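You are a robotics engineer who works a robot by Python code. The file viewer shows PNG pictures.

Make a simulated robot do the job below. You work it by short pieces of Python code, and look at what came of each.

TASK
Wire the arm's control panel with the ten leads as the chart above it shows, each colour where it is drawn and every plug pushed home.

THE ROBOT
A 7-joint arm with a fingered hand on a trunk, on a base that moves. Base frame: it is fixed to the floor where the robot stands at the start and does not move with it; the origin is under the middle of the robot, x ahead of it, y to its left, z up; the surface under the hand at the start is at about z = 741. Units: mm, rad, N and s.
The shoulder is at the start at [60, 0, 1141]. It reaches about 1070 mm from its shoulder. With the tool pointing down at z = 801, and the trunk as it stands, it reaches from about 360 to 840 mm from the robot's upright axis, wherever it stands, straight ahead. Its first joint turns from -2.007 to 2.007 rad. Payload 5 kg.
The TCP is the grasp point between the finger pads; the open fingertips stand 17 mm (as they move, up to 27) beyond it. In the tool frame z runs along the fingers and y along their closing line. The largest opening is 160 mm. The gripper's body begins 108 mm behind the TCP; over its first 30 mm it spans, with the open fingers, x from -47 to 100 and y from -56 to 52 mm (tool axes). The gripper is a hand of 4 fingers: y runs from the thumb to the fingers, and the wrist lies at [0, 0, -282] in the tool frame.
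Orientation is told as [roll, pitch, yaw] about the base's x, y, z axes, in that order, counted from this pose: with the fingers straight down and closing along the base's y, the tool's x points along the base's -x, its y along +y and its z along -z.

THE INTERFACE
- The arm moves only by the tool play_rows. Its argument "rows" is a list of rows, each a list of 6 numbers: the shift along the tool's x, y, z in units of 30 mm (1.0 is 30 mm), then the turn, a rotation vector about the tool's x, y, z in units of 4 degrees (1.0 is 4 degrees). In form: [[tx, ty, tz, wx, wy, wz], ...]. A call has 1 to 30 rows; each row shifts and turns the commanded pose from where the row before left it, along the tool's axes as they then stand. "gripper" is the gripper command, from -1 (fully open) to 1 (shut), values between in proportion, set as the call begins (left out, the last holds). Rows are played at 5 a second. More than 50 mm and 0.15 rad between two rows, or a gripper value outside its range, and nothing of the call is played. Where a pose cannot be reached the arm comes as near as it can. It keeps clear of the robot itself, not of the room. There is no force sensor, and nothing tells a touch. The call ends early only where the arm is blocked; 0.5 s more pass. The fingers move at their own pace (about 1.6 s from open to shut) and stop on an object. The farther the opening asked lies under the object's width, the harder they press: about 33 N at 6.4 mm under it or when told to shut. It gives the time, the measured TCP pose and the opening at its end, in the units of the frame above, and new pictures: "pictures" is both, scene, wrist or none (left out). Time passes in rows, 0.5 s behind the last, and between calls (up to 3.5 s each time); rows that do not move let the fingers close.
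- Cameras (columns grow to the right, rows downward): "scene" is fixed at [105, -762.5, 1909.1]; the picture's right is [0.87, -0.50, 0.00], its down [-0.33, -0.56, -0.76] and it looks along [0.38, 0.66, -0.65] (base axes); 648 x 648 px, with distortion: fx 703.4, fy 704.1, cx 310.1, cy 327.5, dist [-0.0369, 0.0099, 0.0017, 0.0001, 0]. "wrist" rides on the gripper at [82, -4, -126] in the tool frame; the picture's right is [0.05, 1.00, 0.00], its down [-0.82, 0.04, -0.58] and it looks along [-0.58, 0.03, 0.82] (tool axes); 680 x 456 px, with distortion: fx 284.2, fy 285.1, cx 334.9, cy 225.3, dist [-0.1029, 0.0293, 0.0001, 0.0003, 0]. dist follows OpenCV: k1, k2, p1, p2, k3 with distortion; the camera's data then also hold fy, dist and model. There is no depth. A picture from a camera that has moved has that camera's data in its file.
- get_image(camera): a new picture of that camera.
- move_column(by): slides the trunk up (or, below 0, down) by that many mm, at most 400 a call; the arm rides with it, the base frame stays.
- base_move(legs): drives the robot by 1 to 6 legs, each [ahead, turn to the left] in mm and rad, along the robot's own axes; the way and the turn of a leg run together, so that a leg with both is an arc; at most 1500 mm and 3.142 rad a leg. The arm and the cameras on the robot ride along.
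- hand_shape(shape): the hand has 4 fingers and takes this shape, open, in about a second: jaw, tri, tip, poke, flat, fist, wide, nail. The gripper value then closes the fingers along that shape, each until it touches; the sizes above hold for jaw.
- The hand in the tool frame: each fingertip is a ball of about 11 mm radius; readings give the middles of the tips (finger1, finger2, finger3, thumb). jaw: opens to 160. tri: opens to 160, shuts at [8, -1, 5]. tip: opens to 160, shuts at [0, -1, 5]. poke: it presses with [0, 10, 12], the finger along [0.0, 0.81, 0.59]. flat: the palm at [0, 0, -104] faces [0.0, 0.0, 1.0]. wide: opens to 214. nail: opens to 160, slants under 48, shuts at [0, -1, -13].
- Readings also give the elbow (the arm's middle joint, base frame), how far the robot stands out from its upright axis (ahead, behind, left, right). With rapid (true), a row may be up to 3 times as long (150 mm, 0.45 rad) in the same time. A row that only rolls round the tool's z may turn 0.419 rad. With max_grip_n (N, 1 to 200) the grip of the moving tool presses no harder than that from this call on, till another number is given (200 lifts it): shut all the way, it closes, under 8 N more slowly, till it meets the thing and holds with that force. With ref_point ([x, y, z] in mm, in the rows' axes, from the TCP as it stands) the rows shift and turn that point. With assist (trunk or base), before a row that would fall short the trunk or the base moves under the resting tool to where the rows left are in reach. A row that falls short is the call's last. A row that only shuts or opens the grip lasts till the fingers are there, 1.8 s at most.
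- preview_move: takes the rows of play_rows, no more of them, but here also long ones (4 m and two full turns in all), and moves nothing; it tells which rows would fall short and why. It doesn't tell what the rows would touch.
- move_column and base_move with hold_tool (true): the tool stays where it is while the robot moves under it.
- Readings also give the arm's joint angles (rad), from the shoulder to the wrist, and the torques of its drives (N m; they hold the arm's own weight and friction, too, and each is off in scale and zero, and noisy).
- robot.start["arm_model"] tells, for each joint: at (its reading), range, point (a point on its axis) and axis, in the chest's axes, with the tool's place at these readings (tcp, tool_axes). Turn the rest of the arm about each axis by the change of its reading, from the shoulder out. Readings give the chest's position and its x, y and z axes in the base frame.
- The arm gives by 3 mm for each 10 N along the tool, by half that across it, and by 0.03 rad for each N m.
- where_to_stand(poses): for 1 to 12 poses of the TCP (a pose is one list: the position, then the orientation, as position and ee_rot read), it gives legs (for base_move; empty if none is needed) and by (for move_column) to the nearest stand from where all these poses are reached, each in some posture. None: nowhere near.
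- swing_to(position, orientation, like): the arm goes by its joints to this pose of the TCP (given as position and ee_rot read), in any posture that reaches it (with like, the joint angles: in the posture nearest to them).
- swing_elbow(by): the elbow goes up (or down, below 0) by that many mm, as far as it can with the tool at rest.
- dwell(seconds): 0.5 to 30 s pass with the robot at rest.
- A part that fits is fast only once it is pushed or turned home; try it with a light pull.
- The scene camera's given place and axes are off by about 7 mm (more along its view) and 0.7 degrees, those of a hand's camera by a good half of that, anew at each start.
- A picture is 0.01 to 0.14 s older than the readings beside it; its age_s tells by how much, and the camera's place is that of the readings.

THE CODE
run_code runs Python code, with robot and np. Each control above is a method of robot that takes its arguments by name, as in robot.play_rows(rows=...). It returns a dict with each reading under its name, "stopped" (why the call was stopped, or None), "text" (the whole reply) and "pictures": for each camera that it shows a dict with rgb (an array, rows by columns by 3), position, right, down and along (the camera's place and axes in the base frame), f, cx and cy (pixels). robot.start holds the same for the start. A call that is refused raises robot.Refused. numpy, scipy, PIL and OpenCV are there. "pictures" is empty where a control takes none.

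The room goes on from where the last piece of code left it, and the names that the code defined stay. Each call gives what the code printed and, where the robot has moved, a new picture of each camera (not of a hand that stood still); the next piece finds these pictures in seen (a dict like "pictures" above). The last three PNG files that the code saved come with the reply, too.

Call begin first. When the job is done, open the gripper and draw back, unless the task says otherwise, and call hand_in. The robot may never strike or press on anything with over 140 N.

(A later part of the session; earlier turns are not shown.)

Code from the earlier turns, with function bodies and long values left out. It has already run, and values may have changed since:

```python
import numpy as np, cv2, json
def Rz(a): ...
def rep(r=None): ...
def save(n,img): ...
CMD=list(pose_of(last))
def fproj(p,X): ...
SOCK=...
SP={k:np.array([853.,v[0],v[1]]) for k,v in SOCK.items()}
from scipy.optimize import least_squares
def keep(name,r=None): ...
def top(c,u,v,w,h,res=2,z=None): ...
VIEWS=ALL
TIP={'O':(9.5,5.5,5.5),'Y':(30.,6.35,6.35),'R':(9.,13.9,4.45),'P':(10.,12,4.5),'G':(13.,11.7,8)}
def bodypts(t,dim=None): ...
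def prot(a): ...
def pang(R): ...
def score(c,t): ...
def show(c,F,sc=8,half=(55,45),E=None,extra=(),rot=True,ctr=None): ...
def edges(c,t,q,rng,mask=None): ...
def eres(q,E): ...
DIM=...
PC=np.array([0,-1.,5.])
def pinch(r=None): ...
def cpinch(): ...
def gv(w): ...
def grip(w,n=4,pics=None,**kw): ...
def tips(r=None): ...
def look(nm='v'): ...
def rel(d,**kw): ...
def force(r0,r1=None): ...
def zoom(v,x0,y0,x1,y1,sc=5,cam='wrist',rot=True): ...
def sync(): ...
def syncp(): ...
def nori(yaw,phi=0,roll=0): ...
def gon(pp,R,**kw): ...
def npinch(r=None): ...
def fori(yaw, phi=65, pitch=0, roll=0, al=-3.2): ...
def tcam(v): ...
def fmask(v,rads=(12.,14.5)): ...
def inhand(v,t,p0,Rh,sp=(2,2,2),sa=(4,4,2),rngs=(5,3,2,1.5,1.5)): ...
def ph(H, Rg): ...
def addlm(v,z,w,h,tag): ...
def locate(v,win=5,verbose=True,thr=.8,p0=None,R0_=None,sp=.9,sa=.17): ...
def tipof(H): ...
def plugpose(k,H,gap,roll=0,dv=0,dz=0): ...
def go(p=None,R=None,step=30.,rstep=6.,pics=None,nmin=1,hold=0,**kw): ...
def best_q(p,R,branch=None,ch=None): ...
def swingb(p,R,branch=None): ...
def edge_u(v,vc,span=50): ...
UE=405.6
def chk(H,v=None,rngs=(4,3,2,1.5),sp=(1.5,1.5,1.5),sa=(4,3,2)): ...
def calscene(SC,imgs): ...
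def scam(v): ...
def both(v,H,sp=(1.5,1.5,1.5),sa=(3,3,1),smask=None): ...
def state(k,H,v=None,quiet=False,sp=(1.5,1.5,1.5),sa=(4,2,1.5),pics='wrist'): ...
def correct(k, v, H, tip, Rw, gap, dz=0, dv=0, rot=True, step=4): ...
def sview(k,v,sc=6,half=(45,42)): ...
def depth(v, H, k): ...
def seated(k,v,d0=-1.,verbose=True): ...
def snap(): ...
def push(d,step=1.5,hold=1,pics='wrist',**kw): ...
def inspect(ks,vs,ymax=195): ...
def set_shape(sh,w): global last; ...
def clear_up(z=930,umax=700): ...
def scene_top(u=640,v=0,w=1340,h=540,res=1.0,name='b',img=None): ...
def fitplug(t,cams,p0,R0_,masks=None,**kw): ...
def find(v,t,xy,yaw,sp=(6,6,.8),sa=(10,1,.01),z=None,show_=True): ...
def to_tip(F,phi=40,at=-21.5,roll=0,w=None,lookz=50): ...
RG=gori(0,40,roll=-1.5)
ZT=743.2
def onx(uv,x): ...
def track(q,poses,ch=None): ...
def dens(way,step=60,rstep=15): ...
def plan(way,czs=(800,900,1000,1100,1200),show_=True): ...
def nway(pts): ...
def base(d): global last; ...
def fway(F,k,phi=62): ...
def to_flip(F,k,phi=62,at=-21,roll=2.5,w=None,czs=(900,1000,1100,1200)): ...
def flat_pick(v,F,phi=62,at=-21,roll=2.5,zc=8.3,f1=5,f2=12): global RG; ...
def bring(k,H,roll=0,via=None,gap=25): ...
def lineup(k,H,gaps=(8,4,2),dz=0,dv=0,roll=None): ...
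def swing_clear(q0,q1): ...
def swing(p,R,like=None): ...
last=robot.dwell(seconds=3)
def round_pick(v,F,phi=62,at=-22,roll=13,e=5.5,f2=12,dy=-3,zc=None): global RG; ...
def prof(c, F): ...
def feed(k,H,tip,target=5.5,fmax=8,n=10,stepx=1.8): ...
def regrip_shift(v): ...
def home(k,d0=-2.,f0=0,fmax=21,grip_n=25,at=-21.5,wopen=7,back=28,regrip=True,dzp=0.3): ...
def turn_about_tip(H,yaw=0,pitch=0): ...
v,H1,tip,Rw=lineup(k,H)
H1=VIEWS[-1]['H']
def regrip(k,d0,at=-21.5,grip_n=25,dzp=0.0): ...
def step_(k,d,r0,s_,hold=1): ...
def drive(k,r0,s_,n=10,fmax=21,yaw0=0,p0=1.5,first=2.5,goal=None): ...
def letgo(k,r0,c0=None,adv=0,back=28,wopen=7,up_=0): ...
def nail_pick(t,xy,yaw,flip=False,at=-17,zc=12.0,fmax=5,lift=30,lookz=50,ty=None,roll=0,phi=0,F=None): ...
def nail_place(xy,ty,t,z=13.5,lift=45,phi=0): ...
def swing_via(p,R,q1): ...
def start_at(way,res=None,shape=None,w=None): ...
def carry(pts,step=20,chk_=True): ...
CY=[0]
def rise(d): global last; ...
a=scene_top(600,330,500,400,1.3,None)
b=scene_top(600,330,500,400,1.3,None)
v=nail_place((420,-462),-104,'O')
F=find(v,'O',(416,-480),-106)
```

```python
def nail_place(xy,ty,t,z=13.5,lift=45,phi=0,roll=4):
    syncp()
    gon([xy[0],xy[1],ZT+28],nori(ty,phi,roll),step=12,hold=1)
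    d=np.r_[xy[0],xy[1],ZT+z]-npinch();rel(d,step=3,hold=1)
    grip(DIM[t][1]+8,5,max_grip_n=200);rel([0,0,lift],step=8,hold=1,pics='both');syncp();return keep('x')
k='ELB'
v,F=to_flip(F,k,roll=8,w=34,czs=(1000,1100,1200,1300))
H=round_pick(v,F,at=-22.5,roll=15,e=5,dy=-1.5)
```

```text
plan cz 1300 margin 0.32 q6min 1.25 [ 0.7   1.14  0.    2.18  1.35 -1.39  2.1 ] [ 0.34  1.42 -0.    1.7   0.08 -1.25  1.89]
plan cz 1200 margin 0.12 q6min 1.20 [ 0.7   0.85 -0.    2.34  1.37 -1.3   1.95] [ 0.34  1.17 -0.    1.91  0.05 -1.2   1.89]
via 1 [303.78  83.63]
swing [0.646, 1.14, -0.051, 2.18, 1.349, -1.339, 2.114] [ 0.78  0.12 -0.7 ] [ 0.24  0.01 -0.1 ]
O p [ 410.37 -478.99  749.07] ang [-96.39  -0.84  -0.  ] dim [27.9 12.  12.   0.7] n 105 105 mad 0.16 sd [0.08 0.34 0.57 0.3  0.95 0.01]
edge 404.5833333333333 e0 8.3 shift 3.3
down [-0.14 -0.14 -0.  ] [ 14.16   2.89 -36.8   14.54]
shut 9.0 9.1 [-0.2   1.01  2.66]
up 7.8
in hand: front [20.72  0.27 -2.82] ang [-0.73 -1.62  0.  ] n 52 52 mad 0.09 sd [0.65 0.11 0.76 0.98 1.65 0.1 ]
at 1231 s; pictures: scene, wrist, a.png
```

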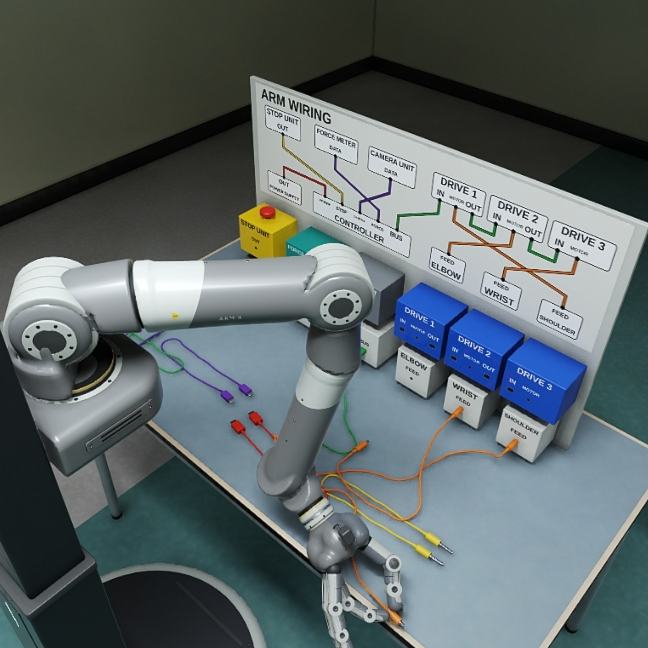

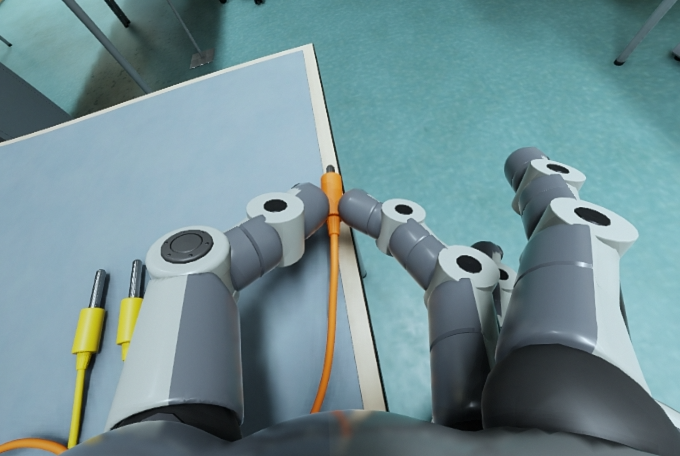

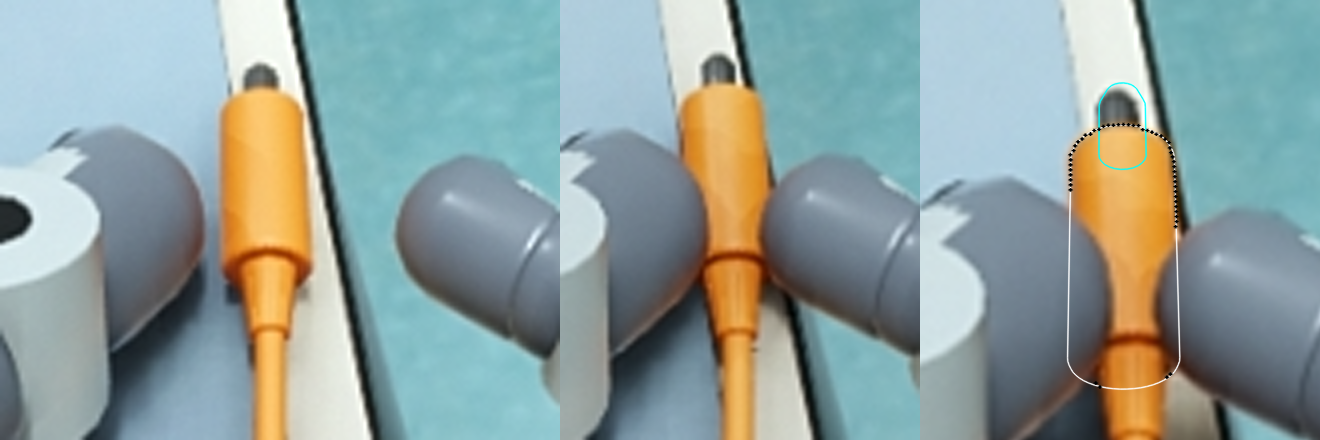

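```python
RS=np.array([-32.5,-34.5,-36.,-37.5])
def relief(c,t,p,R,mask=None):
    S=score(c,t);out=[]
    A=fproj(c,p+np.outer(RS,R[:,0]));a=A[0]-A[-1]
    if np.linalg.norm(a)<2.5: return out
    a/=np.linalg.norm(a);n=np.array([-a[1],a[0]])
    for i,(s,q) in enumerate(zip(RS,A)):
        if not(12<q[0]<S.shape[1]-12 and 4<q[1]<S.shape[0]-4): continue
        ppm=np.linalg.norm(fproj(c,p+s*R[:,0]+R[:,1])-q);ppm=max(ppm,np.linalg.norm(fproj(c,p+s*R[:,0]+R[:,2])-q))
        ds=np.arange(-8*ppm,8*ppm,.25);XY=(q+ds[:,None]*n).astype(np.float32)
        f=cv2.remap(S,XY[None,:,0],XY[None,:,1],cv2.INTER_LINEAR,borderMode=cv2.BORDER_REPLICATE)[0]
        mid=np.abs(ds)<3*ppm;j=np.argmax(np.where(mid,f,-1e9));pk=f[j]
        if pk<25: continue
        th=max(np.percentile(f,15),0)*.6+.4*pk if np.percentile(f,15)>0 else .4*pk+.6*max(np.percentile(f,25),-15)
        l=j;r=j
        while l>0 and f[l-1]>th: l-=1
        while r<len(f)-1 and f[r+1]>th: r+=1
        w=(ds[r]-ds[l])/ppm
        if l==0 or r==len(f)-1 or not 3.2<w<9.5: continue
        if mask is not None and any(mask[int(round(XY[e,1])),int(round(XY[e,0]))] for e in (l,r)): continue
        out.append((s,q+n*(ds[l]+ds[r])/2,n,w))
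    return out
def _fitplug(t,cams,p0,R0_,sp=(5,5,5),sa=(10,5,5),fitdim=False,rngs=(5,3,2,1.5,1.5),masks=None,sig=.25,Rp=None,sv=None):
    d0=np.array(DIM[t],float);nv=len(cams)
    Rp=np.eye(3) if Rp is None else Rp
    sd=np.r_[sp,sa,[2,2,2,.3] if fitdim else [1e-3]*4,np.repeat(sv,3) if sv is not None else []];x=np.zeros(len(sd))
    B0=bodypts(t,d0)
    def mod(x):
        R=R0_@prot(x[3:6]);p=p0+Rp@x[:3];d=d0+x[6:10]
        B=p+(bodypts(t,d) if fitdim else B0)@R.T
        return p,R,d,[fproj(c,B+(x[10+3*i:13+3*i] if sv is not None else 0)) for i,c in enumerate(cams)]
    for rng in rngs:
        p,R,_,qs=mod(x)
        Es=[edges(c,t,qs[i],rng,None if masks is None else masks[i]) for i,c in enumerate(cams)]
        Ls=[relief(c,t,p,R,None if masks is None else masks[i]) if sv is None else [] for i,c in enumerate(cams)]
        s_=sig*max(1,rng/1.5)
        def f(y):
            p,R,_,qs=mod(y*sd)
            r=np.concatenate([eres(q,E) for q,E in zip(qs,Es)])
            r2=np.array([(fproj(c,p+s*R[:,0])-q)@n for c,L in zip(cams,Ls) for s,q,n,w in L])
            return np.r_[np.sign(r)*np.sqrt(np.log1p((r/(1.5*s_))**2))*1.5/2,np.sign(r2)*np.sqrt(np.log1p((r2/(4*s_))**2))*4*.9,y]
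        o=least_squares(f,x/sd+1e-3,max_nfev=30);x=o.x*sd
    p,R,d,qs=mod(x)
    r=np.concatenate([eres(q,E) for q,E in zip(qs,Es)])
    cov=np.linalg.inv(o.jac.T@o.jac)
    return dict(t=t,p=p,R=R,dim=d,x=x,n=len(r),mad=float(np.median(np.abs(r))) if len(r) else 9,inl=int((np.abs(r)<.6).sum()),sd=np.sqrt(np.diag(cov))*sd,E=Es,nrel=sum(map(len,Ls)),relw=[round(l[3],1) for L in Ls for l in L])
c=VIEWS[-1]
H2=inhand(c,'O',H['p'],H['R'],sp=(2,2,1.5),sa=(5,2,.1),rngs=(4,3,2,1.5,1.5));ph(H2,RG);print(H2['nrel'],H2['relw'])
save('a',show(tcam(c),H2,7,(40,44),E=H2['E'][0],rot=False,extra=[H2['p']+np.outer([-28,-40],H2['R'][:,0])]))
```

```text
in hand: front [21.15  0.37 -3.49] ang [ 1.57 -2.36  0.07] n 49 49 mad 0.07 sd [0.75 0.1  0.88 0.25 1.8  0.1 ]
4 [np.float64(6.5), np.float64(6.2), np.float64(5.9), np.float64(5.2)]
at 1231 s; pictures: a.png
```

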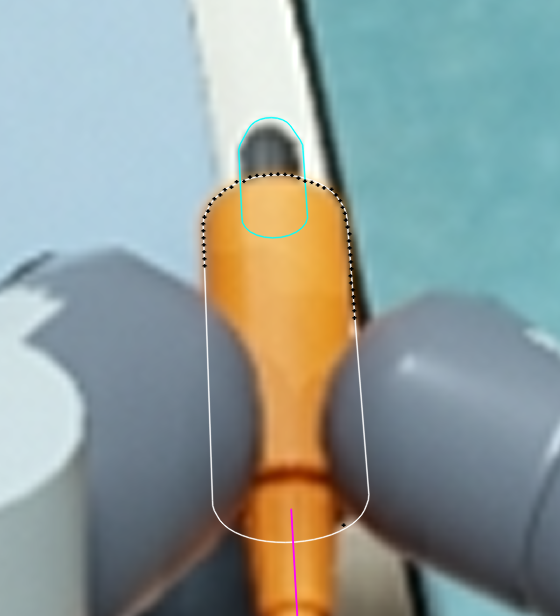

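```python
def feed(k,H,tip,target=5.0,fmax=8.5,n=10,stepx=1.8):
    r0=last;ims=[];d=np.array([min(stepx,max(.5,-tip[0]-.3)),-tip[1]*.7,-tip[2]*.5]);log=[]
    for i in range(n):
        v=push(d,hold=0);f=force(r0);v,H1,tip,Rw=state(k,H,v,quiet=True,sp=(2,1.5,1.5));ims.append(sview(k,v,5,(40,42)))
        dp=depth(v,H1,k)+TIP[H['t']][0];a=pang(Rw);log.append(np.r_[f[0],f[1],dp,tip[1:],a[:2],last['opening'],SP[k][0]-tips()[0,0]-11])
        d=np.array([stepx,np.clip(.5*a[0],-1,1) if (dp>1.8 and f[0]<-2) else (np.clip(-.5*tip[1],-.5,.5) if dp<1.5 else 0),0])
        if f[0]<-fmax or dp>target or H1['inl']<25: break
    print('F, Fv, depth, v, z, yaw, pitch, open, f1clear');print(np.round(log,1))
    save('b',np.hstack([ims[0],ims[len(ims)//2],ims[-1]]))
    return dp,-f[0]
H=H2
bring(k,H)
v,H1,tip,Rw=lineup(k,H)
print('finger1 clearance',SP[k][0]-tips()[0,0]-11,'hand',pang(CMD[1]@RG.T))
if abs(tip[1])<1 and abs(tip[2])<1.3: dp,f0=feed(k,H1,tip)
```

```text
Traceback (most recent call last):
  File "code120", line 12, in <module>
    bring(k,H)
    ~~~~~^^^^^
  File "code65", line 11, in bring
    if last['opening']<2.5: raise RuntimeError('lost')
                            ^^^^^^^^^^^^^^^^^^^^^^^^^^
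RuntimeError: lost
at 1241 s; pictures: scene, wrist
```

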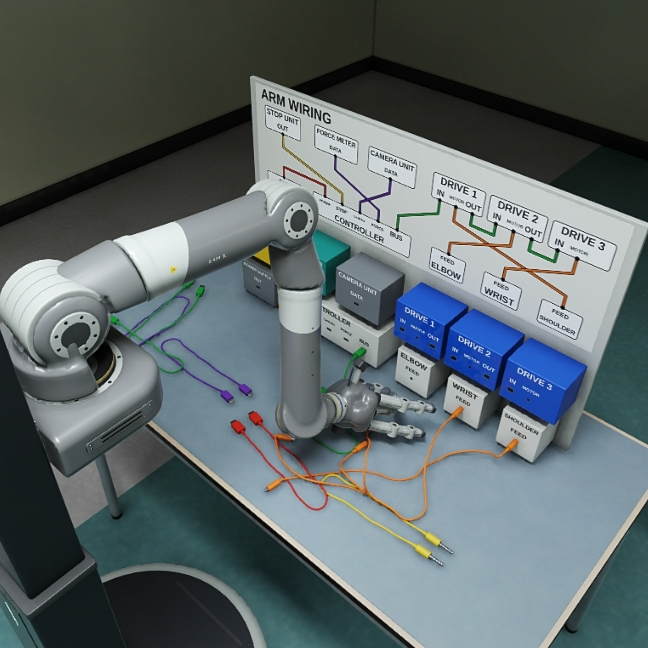

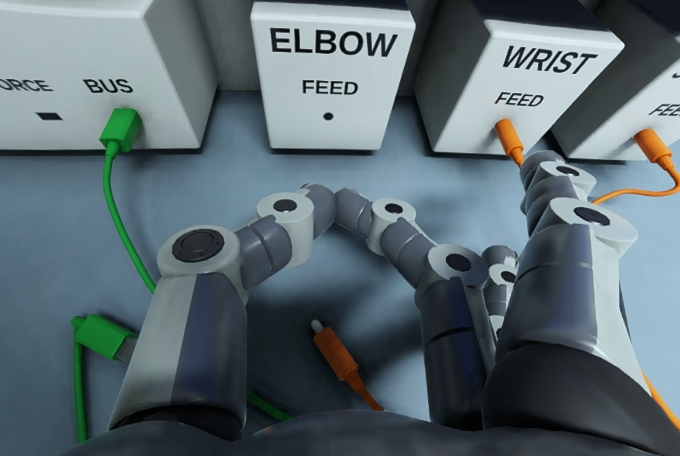

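```python
sync();grip(28,1,max_grip_n=200)
go(np.array([740,-200,900.]),fori(0,35),step=20,pics='both',hold=2);v=keep('v');rep()
save('a',top(v['cam'],690,-180,420,380,2.2))
scene_top(640,-200,700,540,1.3,'b');
```

```text
t=1244 p [ 739.86 -198.73  900.8 ] yaw 177.9 tilt -35.3 roll 2.6 open 27.3 stop None q [0.0, 0.99, -0.492, 2.089, -0.503, -0.798, 2.398]
at 1244 s; pictures: scene, wrist, a.png, b.png
```

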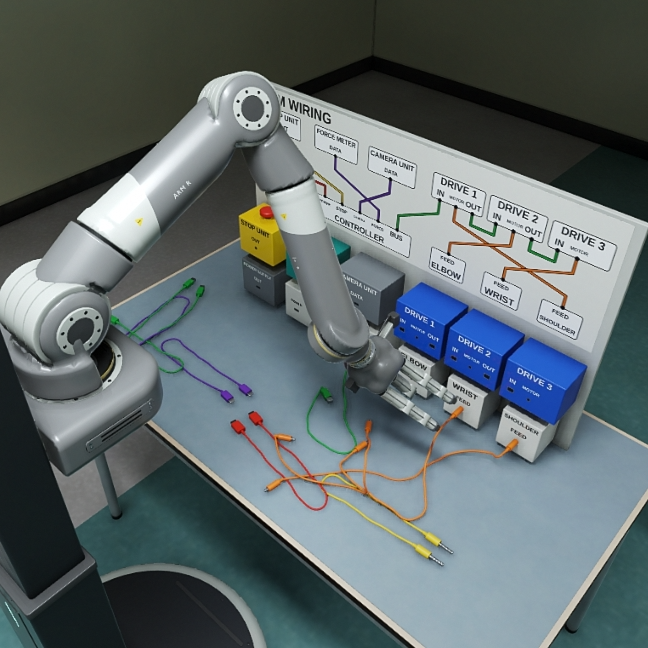

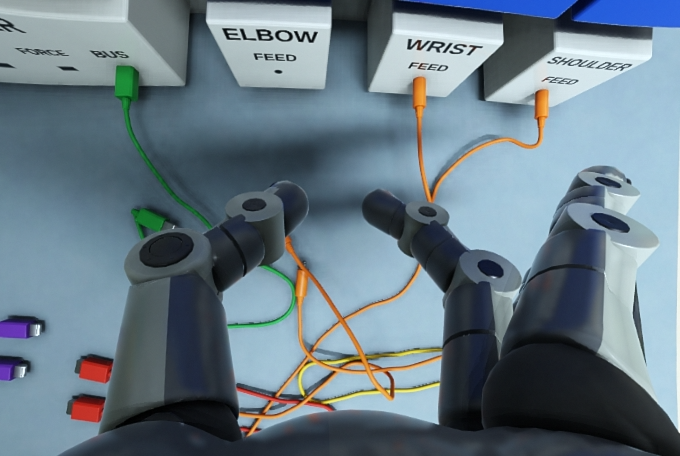

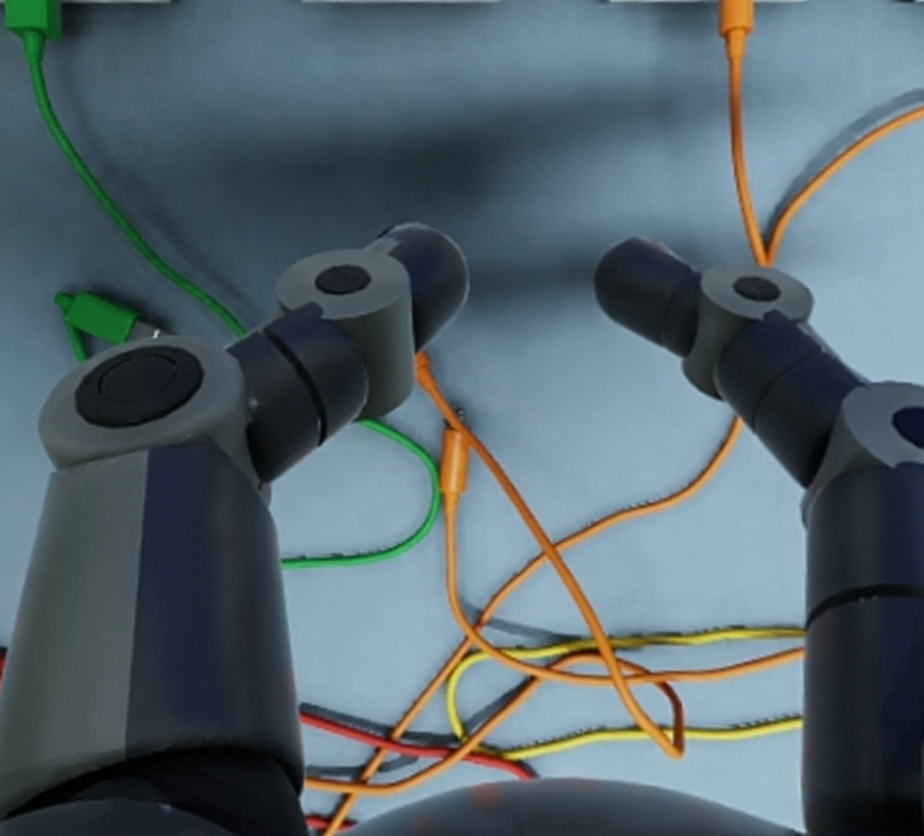

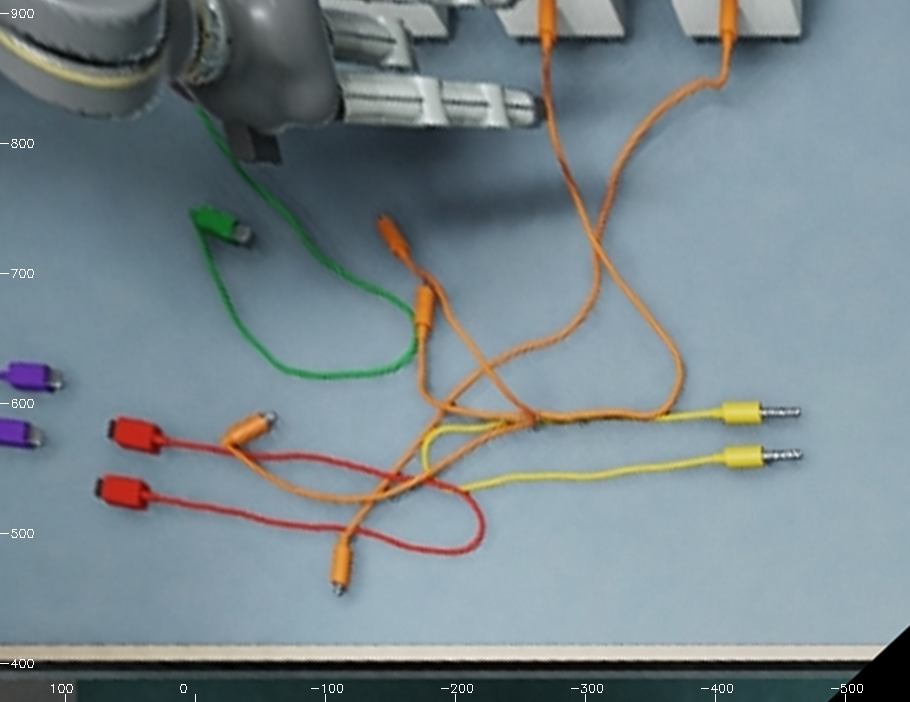

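```python
pts=[(700,-152,170,32),(728,-152,12,32),(700,-170,120,20),(560,-260,200,-50),(440,-350,170,-95),(420,-490,36,-102)]
way=nway(pts);res=plan(way,czs=(900,1000,1100,1200))
start_at(way,res,'nail',24)
F=nail_pick('O',(742,-143),32,roll=4);CY[0]=pang(F['R'])[0]
carry([None]+pts[2:],step=16)
v=look();scene_top(640,-200,700,540,1.3,'b');
```

```text
plan cz 1100 margin 0.33 q6min 0.66 [ 0.3   0.49  0.    1.84 -0.25  0.95 -2.67] [ 1.15  0.75 -0.    1.81 -0.17  0.67 -1.1 ]
plan cz 1200 margin 0.39 q6min 0.48 [ 0.3   0.67  0.    1.86 -0.19  0.72 -2.61] [ 1.15  0.97 -0.    1.74 -0.13  0.5  -1.06]
via 1 [ 68.99 116.7 ]
swing [0.342, 0.49, 0.047, 1.834, -0.288, 0.953, -2.642] [-0.75 -1.64 -0.3 ] [-0.22  0.13 -0.36]
O p [ 736.14 -147.04  748.71] ang [32.55 -1.19  0.  ] dim [27.9 12.  12.   0.7] n 118 111 mad 0.23 sd [0.27 0.19 0.54 0.19 0.95 0.01]
down 11.3 [ 0.4  -0.42 -0.11] tips [22.36 11.81 21.61 11.79]
shut 6.5
up 6.5
margin 0.40 q6 0.68
carried [0.822, 0.808, -0.419, 1.794, 0.314, 0.757, -1.515] 6.4
at 1282 s; pictures: scene, wrist, a.png, b.png
```

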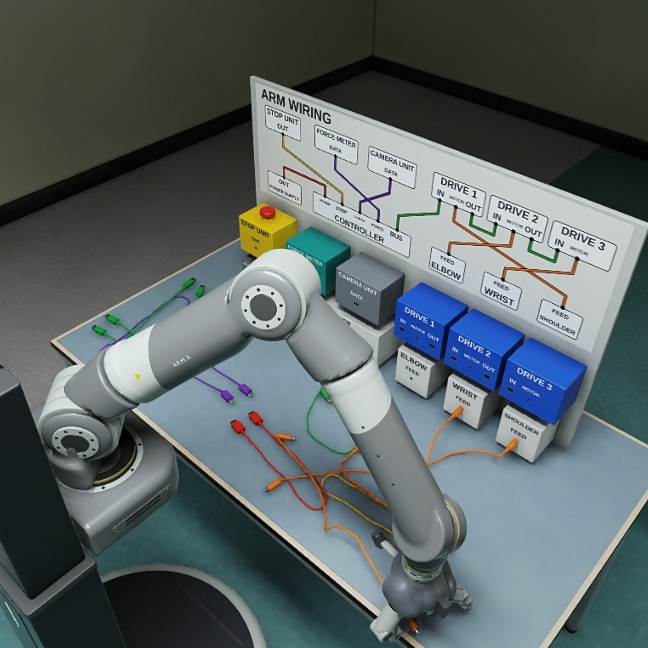

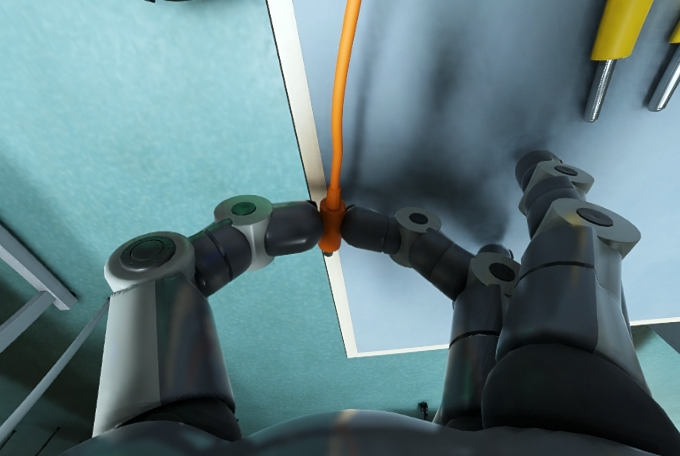

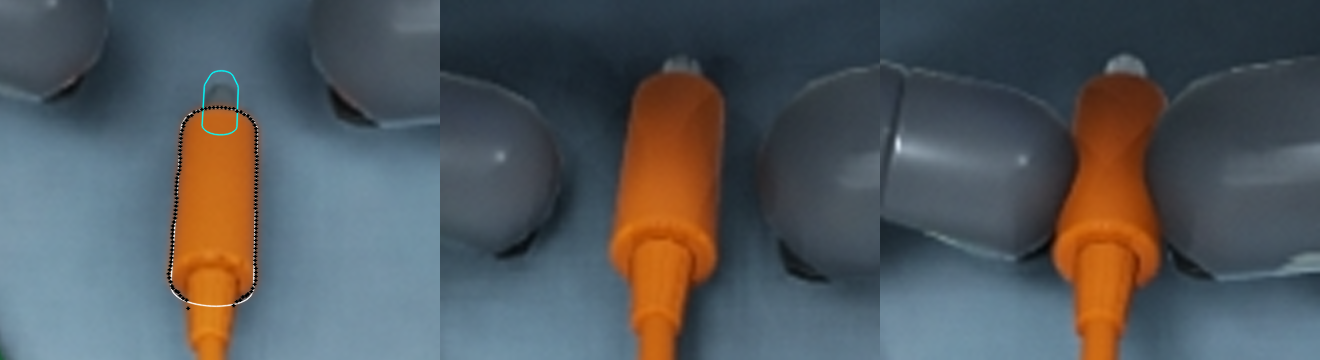

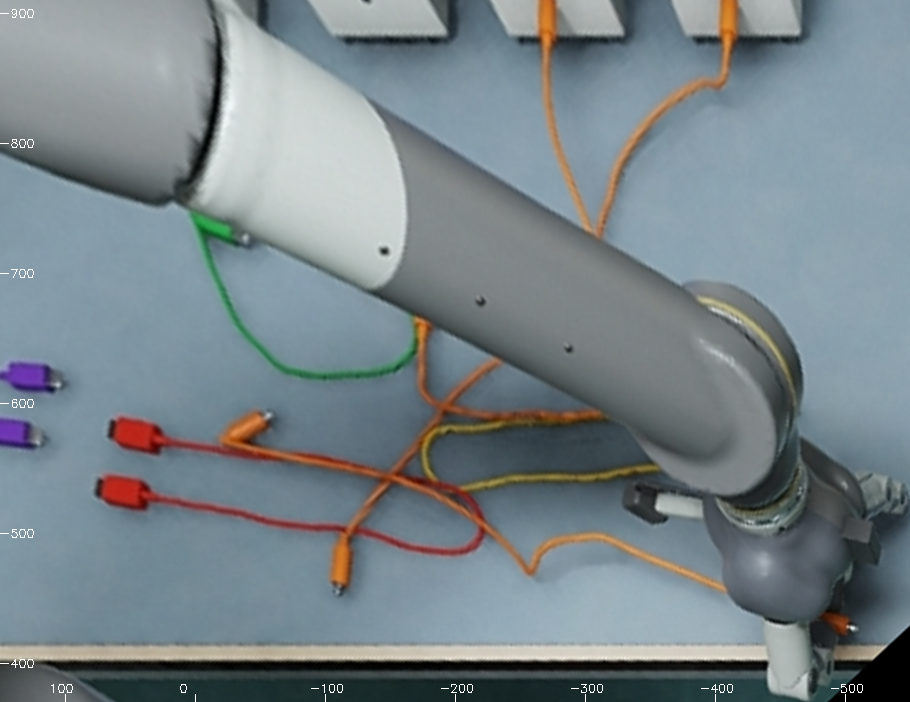

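```python
v=nail_place((420,-497),-102,'O')
F=find(v,'O',(416,-512),-103)
save('b',top(v['cam'],450,-470,240,160,3))
y=pang(F['R'])[0];e0=(F['p']-19*F['R'][:,0])[0]-UE;print('e0',e0)
if 5<e0<20 and -114<y<-88:
    v,F=to_flip(F,k,roll=8,w=34,czs=(1100,1200,1300))
    H=round_pick(v,F,at=-18.5,roll=17,e=5,dy=-1.5)
```

```text
O p [ 415.08 -513.1   749.31] ang [-123.33    0.26   -0.  ] dim [27.9 12.  12.   0.7] n 111 111 mad 0.07 sd [0.09 0.28 0.49 0.32 0.95 0.01]
e0 19.92364536526196
at 1288 s; pictures: scene, wrist, b.png
```

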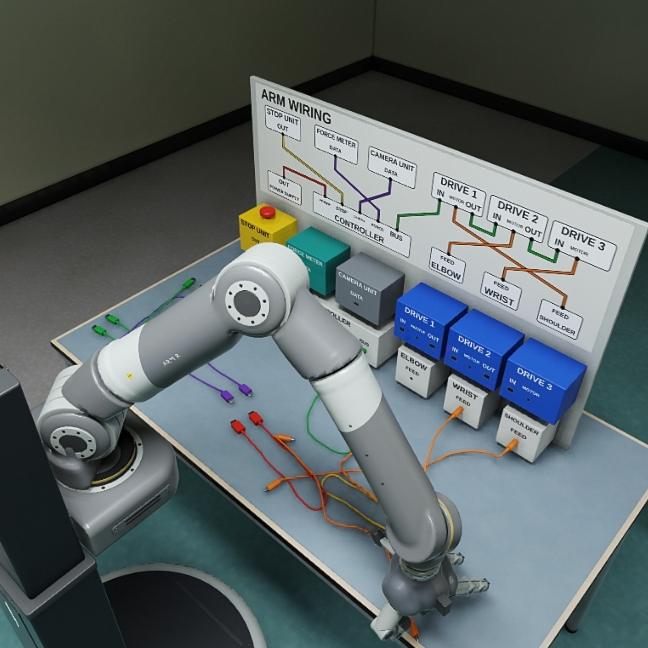

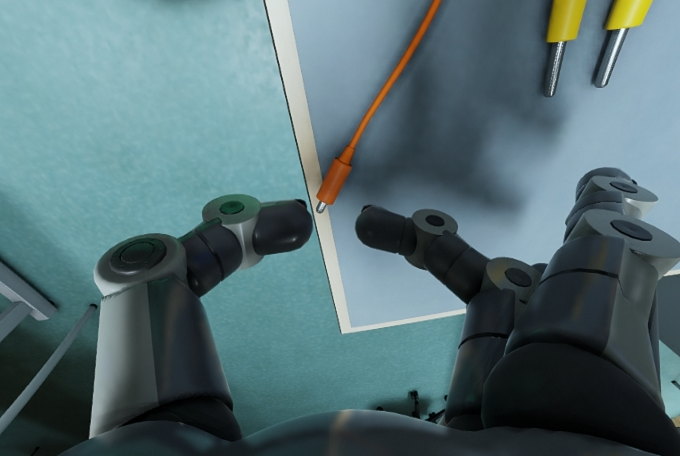

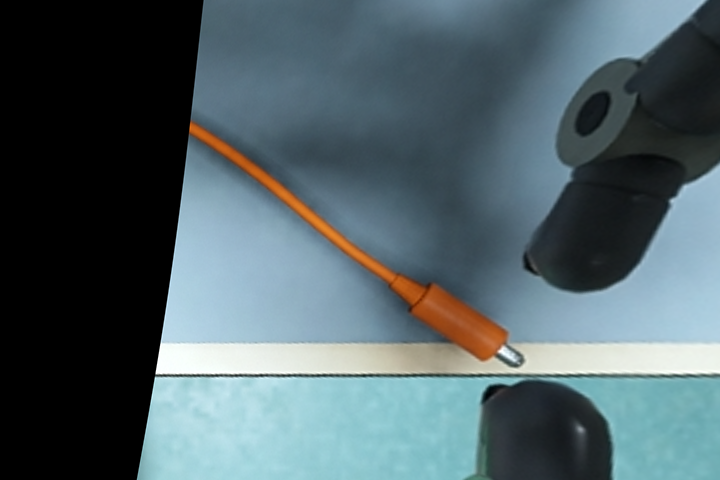

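```python
F=nail_pick('O',F['p'],-123,roll=4,lift=14);CY[0]=pang(F['R'])[0]
carry([None,(385,-540,26,-108),(400,-565,24,-100),(418,-568,22,-98)],step=10)
v=nail_place((418,-568),-98,'O')
F=find(v,'O',(415,-585),-103)
save('b',top(v['cam'],450,-530,240,160,3))
y=pang(F['R'])[0];e0=(F['p']-19*F['R'][:,0])[0]-UE;print('e0',e0)
if 5<e0<20 and -114<y<-88:
    v,F=to_flip(F,k,roll=8,w=34,czs=(1100,1200,1300))
    H=round_pick(v,F,at=-18.5,roll=17,e=5,dy=-1.5)
```

```text
O p [ 414.81 -511.94  750.31] ang [-125.78    0.73    0.  ] dim [27.9 12.  12.   0.7] n 114 109 mad 0.16 sd [0.19 0.29 0.52 0.19 0.93 0.01]
down 11.6 [0.06 0.41 0.55] tips [21.35 11.23 20.68 10.62]
shut 6.1
up 6.1
margin 0.72 q6 0.68
carried [0.925, 0.951, -0.405, 1.531, 0.257, 0.887, -1.613] 6.1
O p [ 407.73 -581.33  748.27] ang [-101.78   -0.68   -0.  ] dim [27.9 12.  12.   0.7] n 109 108 mad 0.17 sd [0.08 0.33 0.54 0.2  0.94 0.01]
e0 6.009212724698386
plan cz 1300 margin 0.37 q6min 1.24 [ 0.86  1.15 -0.    1.93  1.36 -1.24  1.82] [ 0.34  1.42 -0.    1.7   0.08 -1.25  1.89]
plan cz 1200 margin 0.18 q6min 1.17 [ 0.86  0.89 -0.    2.08  1.4  -1.17  1.69] [ 0.34  1.17 -0.    1.91  0.05 -1.2   1.89]
via 1 [280.34 101.22]
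swing [0.806, 1.152, -0.051, 1.934, 1.367, -1.19, 1.836] [ 0.64 -0.5  -1.8 ] [-0.02  0.15 -0.03]
O p [ 408.27 -580.3   749.24] ang [-102.12   -0.86   -0.  ] dim [27.9 12.  12.   0.7] n 104 104 mad 0.19 sd [0.09 0.35 0.58 0.21 0.95 0.01]
edge 405.75 e0 6.4 shift 1.4
down [-0.07  0.38  0.2 ] [  9.54   2.96 -41.1   15.32]
shut 7.2 9.4 [-0.07  0.99  1.64]
up 5.7
in hand: front [18.06 -0.54 -4.79] ang [ 1.29 -2.23 -0.  ] n 48 47 mad 0.10 sd [0.62 0.11 0.72 0.26 1.7  0.1 ]
at 1334 s; pictures: scene, wrist, b.png, a.png
```

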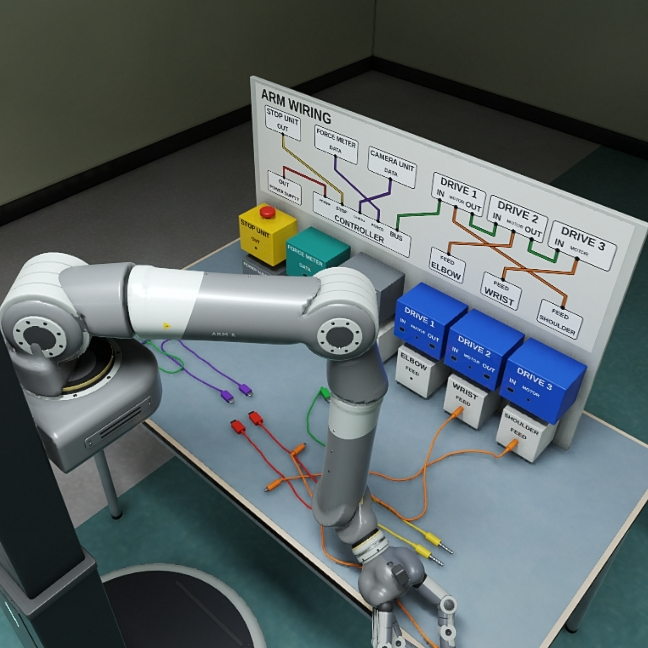

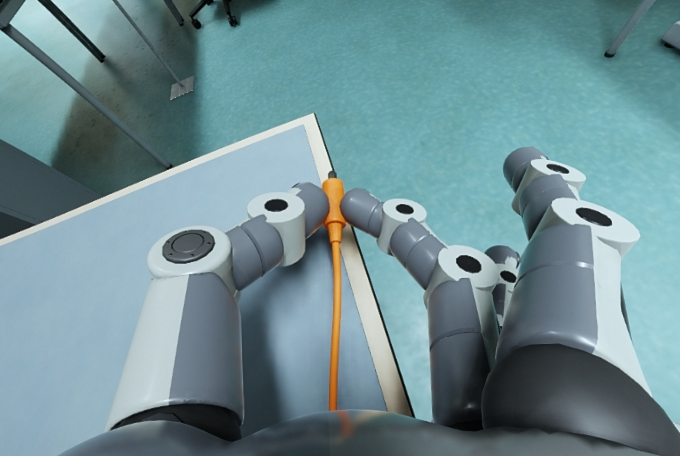

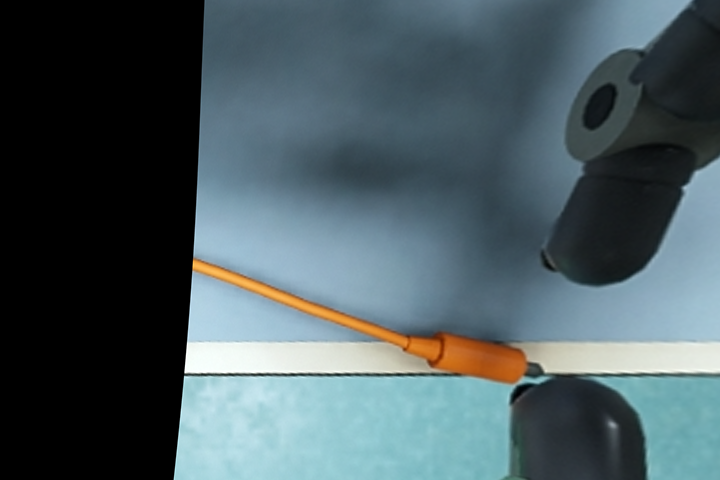

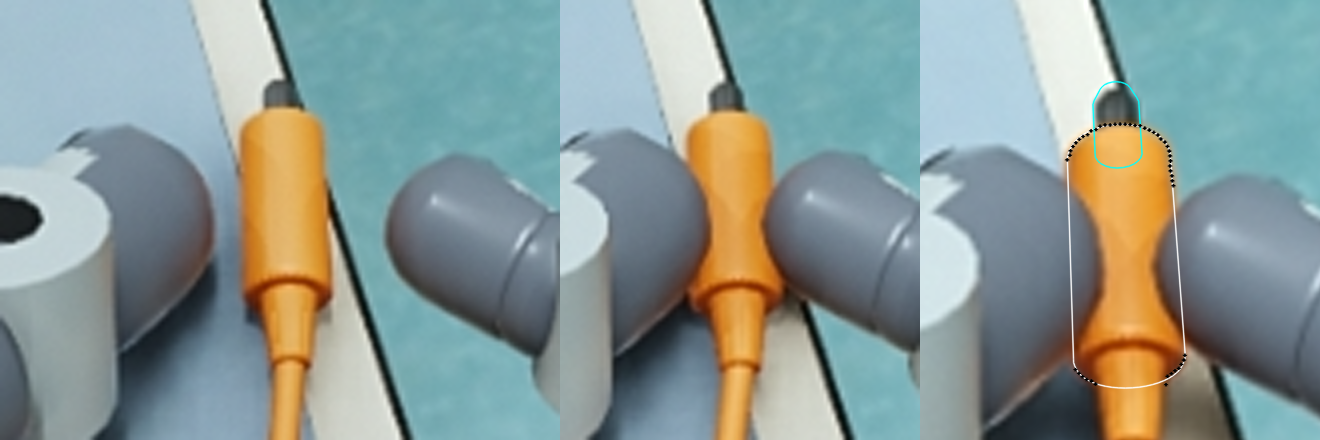

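```python
def down_cl(z,pf_=pinch,r0=None,fmax=4.5,tol=.4,n=4):
    r0=r0 or last
    for i in range(n):
        e=z-(pf_()[2]-ZT)
        if e>-tol or (i and force(r0)[2]>fmax): break
        push([0,0,e if e<-2 else e*1.3],step=2.5,hold=1,pics=None)
    return pf_()[2]-ZT,force(r0)
r0=last
push([1.2,0,0],pics=None);print(down_cl(10.8,n=2),pinch())
push(0,hold=3,pics=None,gripper=gv(24),max_grip_n=200)
print(down_cl(6.0,r0=r0),pinch(),tips()[:,2]-ZT);a=snap()
grip(None,8,pics='wrist',max_grip_n=5);b=keep('x');print('shut',last['opening'],'%.1f'%(pinch()[2]-ZT),force(r0))
push([0,0,25],step=4,pics=None);syncp();grip(None,3,max_grip_n=12,pics='both');c=keep('x');print('up',last['opening'])
H=inhand(c,'O',H['p'],H['R'],sp=(3,3,2.5),sa=(6,2,.1),rngs=(6,4,3,2,1.5,1.5));ph(H,RG)
save('a',np.hstack([zoom(a,260,150,400,260,4,rot=False)[:440],zoom(b,290,150,380,260,4,rot=False),show(tcam(c),H,5,(40,44),E=H['E'][0],rot=False)]))
```

```text
(np.float64(10.436317346047417), array([-0.12, -0.51, -1.08])) [ 410.67 -562.33  753.64]
(np.float64(6.139893499889354), array([-0.19,  0.38,  0.94])) [ 411.51 -563.41  749.34] [  6.74  -1.8  -43.27  13.33]
shut 6.7 6.3 [-1.18 -1.05  2.59]
up 4.8
in hand: front [18.51  0.06 -3.44] ang [ 3.02 -2.39  0.07] n 59 58 mad 0.17 sd [0.64 0.1  0.69 0.25 1.63 0.1 ]
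at 1345 s; pictures: scene, wrist, a.png
```

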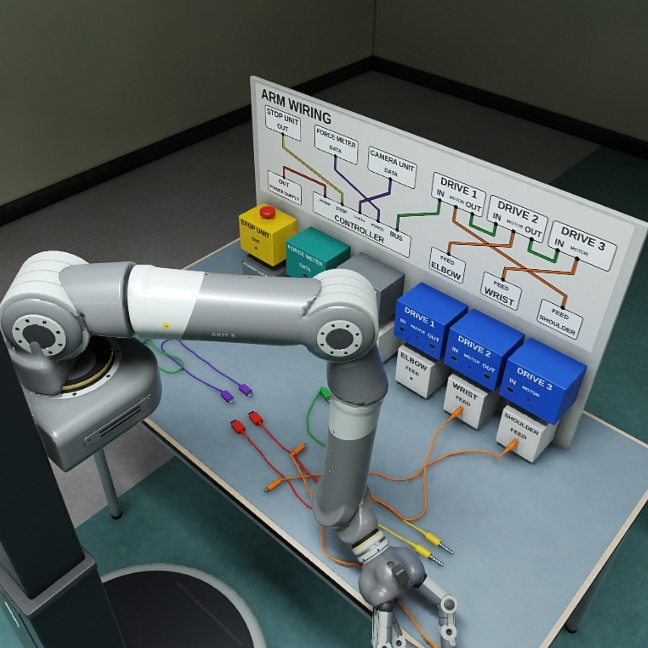

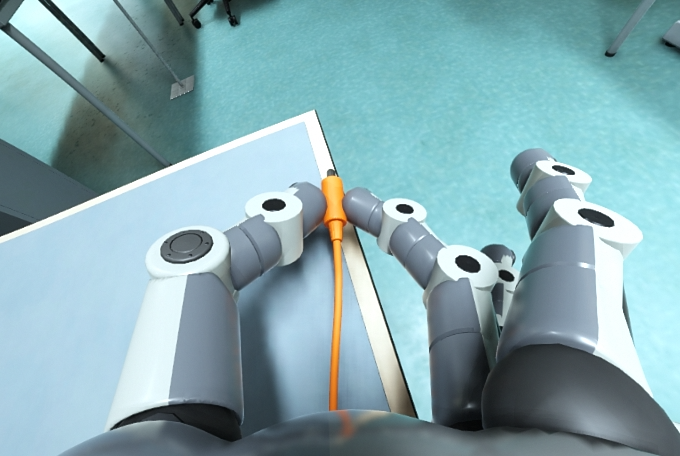

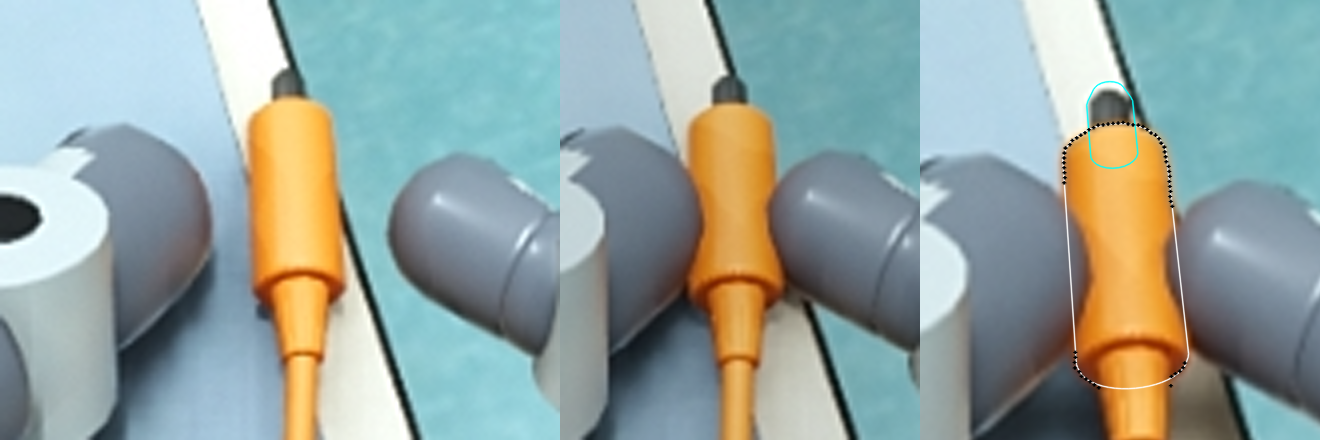

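```python
def gap(v,t='O'):
    c=tcam(v);S=score(c,t);q=fproj(c,PC);ppm=c['f']/np.linalg.norm(PC-c['position']);ws=[]
    for y in range(int(q[1])-6,int(q[1])+7):
        f=S[y,int(q[0])-22:int(q[0])+23];pk=f.max()
        if pk<25: return 0.
        b=np.median(np.r_[f[:5],f[-5:]]);ws.append(np.clip((f-b)/(np.percentile(f[f>.5*pk],40)-b),0,1).sum())
    return min(ws)/ppm
def bring(k,H,roll=0,via=None,gp=25,mon=True):
    p1,R1=plugpose(k,H,gp,roll);S=SP[k];t=H['t'];gs=[]
    syncp();rel([0,0,60],step=12)
    c=cpinch();y=pang(CMD[1]@RG.T)[0];y=y-360 if y>90 else y
    Rm=Rz(y/2)@RG
    way=via if via is not None else [(np.array([600,(c[1]+S[1])/2,max(870,S[2]+20)])-Rm@PC,Rm)]
    way=way+[(p1+[-90,0,40],R1),(p1+[-25,0,5],R1)]
    for p,R in way:
        go(p,R,step=18,rstep=4.5,pics='wrist');gs.append(gap(keep('m'),t))
        if gs[-1]<2: print(gs);raise RuntimeError('lost')
    print('q',last['joint angles'],'chest',last['chest position'][2],'gaps',np.round(gs,1))
    go(p1,R1,step=8,hold=1)
print('gap now %.1f'%gap(c))
bring(k,H)
v,H1,tip,Rw=lineup(k,H)
print('finger1 clearance',SP[k][0]-tips()[0,0]-11,'hand',pang(CMD[1]@RG.T),'gap',gap(v))
if abs(tip[1])<1 and abs(tip[2])<1.3: dp,f0=feed(k,H1,tip)
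```

```text
gap now 9.4
q [0.201, 1.45, -0.136, 1.85, 0.312, -1.546, 2.122] chest 1304.1 gaps [9.1 8.7 8.5]
tip [-25.3    0.01   1.41] ang [-0.14  0.37 -0.05] | hand [18.19  0.03 -3.21] [ 3.08 -2.02 -0.01] inl 63 marks 8 open 4.8
tip [-7.4  -0.64  0.28] ang [-0.11 -0.05 -0.03] | hand [18.22  0.04 -3.44] [ 3.09 -2.43  0.01] inl 62 marks 8 open 4.8
tip [-3.88  0.69  0.03] ang [-0.1   0.03 -0.01] | hand [18.22  0.07 -3.38] [ 3.12 -2.36  0.03] inl 62 marks 8 open 4.8
tip [-2.38 -0.43 -0.19] ang [-0.    0.1  -0.01] | hand [18.2   0.08 -3.38] [ 3.21 -2.27  0.03] inl 61 marks 8 open 4.8
finger1 clearance 19.004372852621373 hand [-2.88  2.02  0.04] gap 8.486607628734719
F, Fv, depth, v, z, yaw, pitch, open, f1clear
[[-1.3  0.3 -1.1 -0.5 -0.5 -0.1 -0.2  4.8 17.4]
 [-1.5  0.5  1.2  0.2  0.9  0.5  0.8  4.8 16.3]
 [-2.4  0.5  2.1  0.3  1.   0.7  0.5  4.9 14.4]
 [-4.   0.4  3.1  0.2  0.8  0.8  0.5  5.6 11. ]
 [-3.5 -0.3  3.7  0.3  1.1  1.   0.6  5.2 11.6]
 [-4.9 -0.2  4.4  0.2  1.   0.6  0.5  5.2 11.3]
 [-6.5 -1.3  5.5  0.2  0.8 -1.   0.3  5.2  9.9]]
at 1366 s; pictures: scene, wrist, a.png, b.png
```

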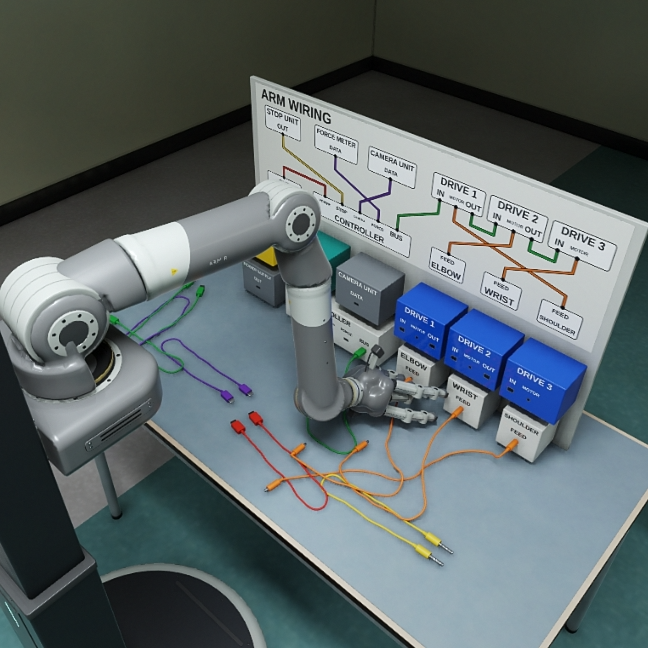

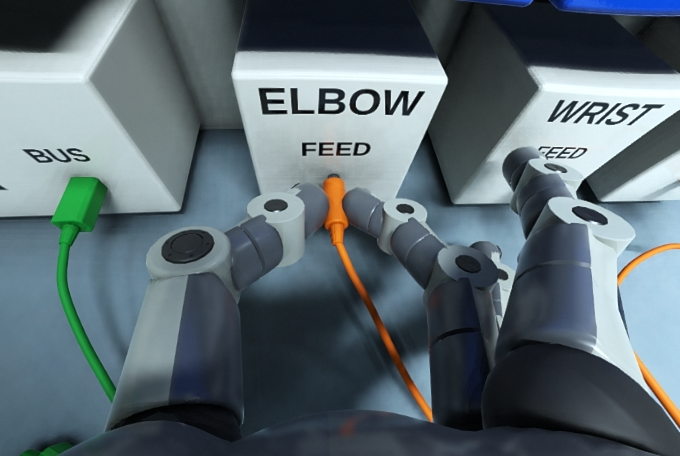

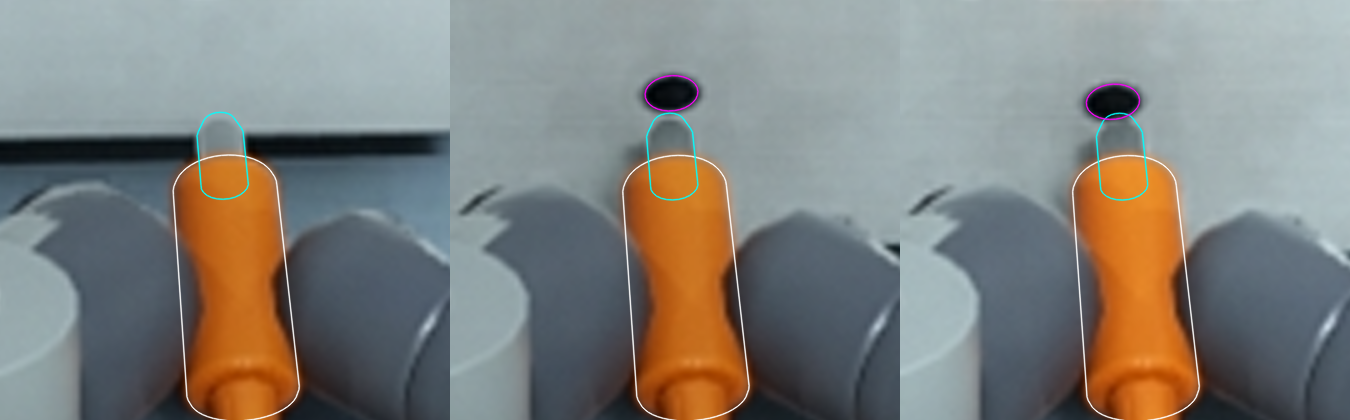

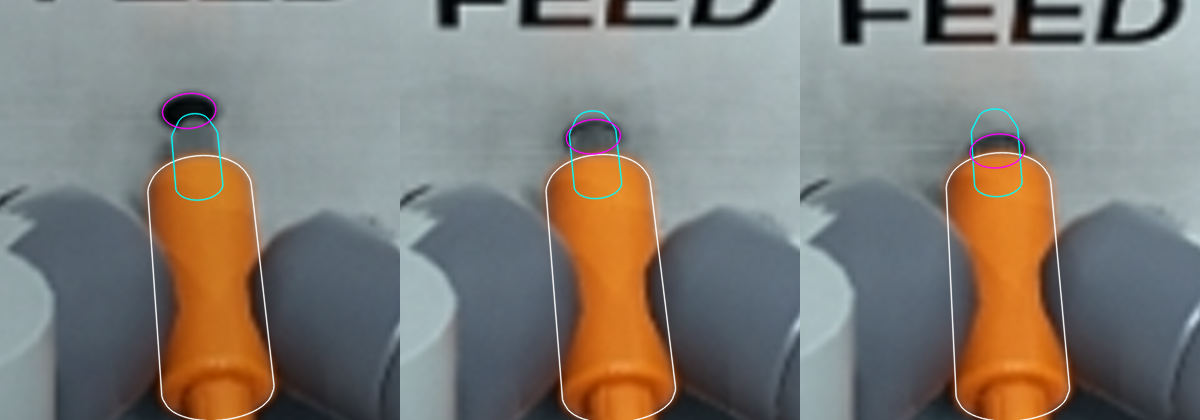

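```python
def seat(k,r0,s_,c0=None,grip_n=22,first=2.5):
    c0=CMD[0].copy() if c0 is None else c0
    push(0,hold=2,pics=None,gripper=1.,max_grip_n=grip_n)
    v,f,s_=drive(k,r0,s_,first=first,goal=0.,n=14)
    print('f1clear %.1f gap %.1f'%(SP[k][0]-tips()[0,0]-11,gap(v,SOCK[k][2])))
    if s_>-.6 and v['H']['inl']>25: letgo(k,r0,c0)
    else: save('c',sview(k,v,6));print('NOT HOME')
seat(k,v['r'],dp-10,v['cmd'][0])
```

```text
d [2.5 0.  0. ] F [-8.02 -0.66  2.19] seat -2.0 ang [0.37 1.49] pinch [-18.82   1.69   2.47] inl 48 5.6
d [ 2.5  0.3 -0. ] F [-8.42 -0.4   2.55] seat -0.1 ang [0.03 1.41] pinch [-16.8    1.78   2.29] inl 49 5.6
d [ 2.5  0.  -0. ] F [-9.33 -1.34  1.5 ] seat -0.1 ang [-0.08  1.22] pinch [-16.37   1.85   2.02] inl 50 5.5
d [ 2.5 -0.1 -0.1] F [-12.6   -0.35   2.32] seat -0.2 ang [0.18 0.77] pinch [-16.05   1.79   2.01] inl 47 5.3
d [ 2.5  0.1 -0.3] F [-16.41  -0.7    3.44] seat -0.0 ang [0.24 0.98] pinch [-15.76   1.92   2.02] inl 47 6.0
d [ 2.5  0.2 -0.2] F [-22.99  -0.12   5.99] seat -0.1 ang [0.48 1.09] pinch [-15.42   1.98   1.94] inl 48 6.3
f1clear 2.4 gap 6.5
eased [-3.2   0.09 -0.18]
ELB seat [ 0.14 -0.07  0.02] ang [ 0.35  1.15 -0.02] inl 123 marks 7 | pinch [-20.77   1.48   2.15]
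at 1378 s; pictures: scene, wrist, c.png
```

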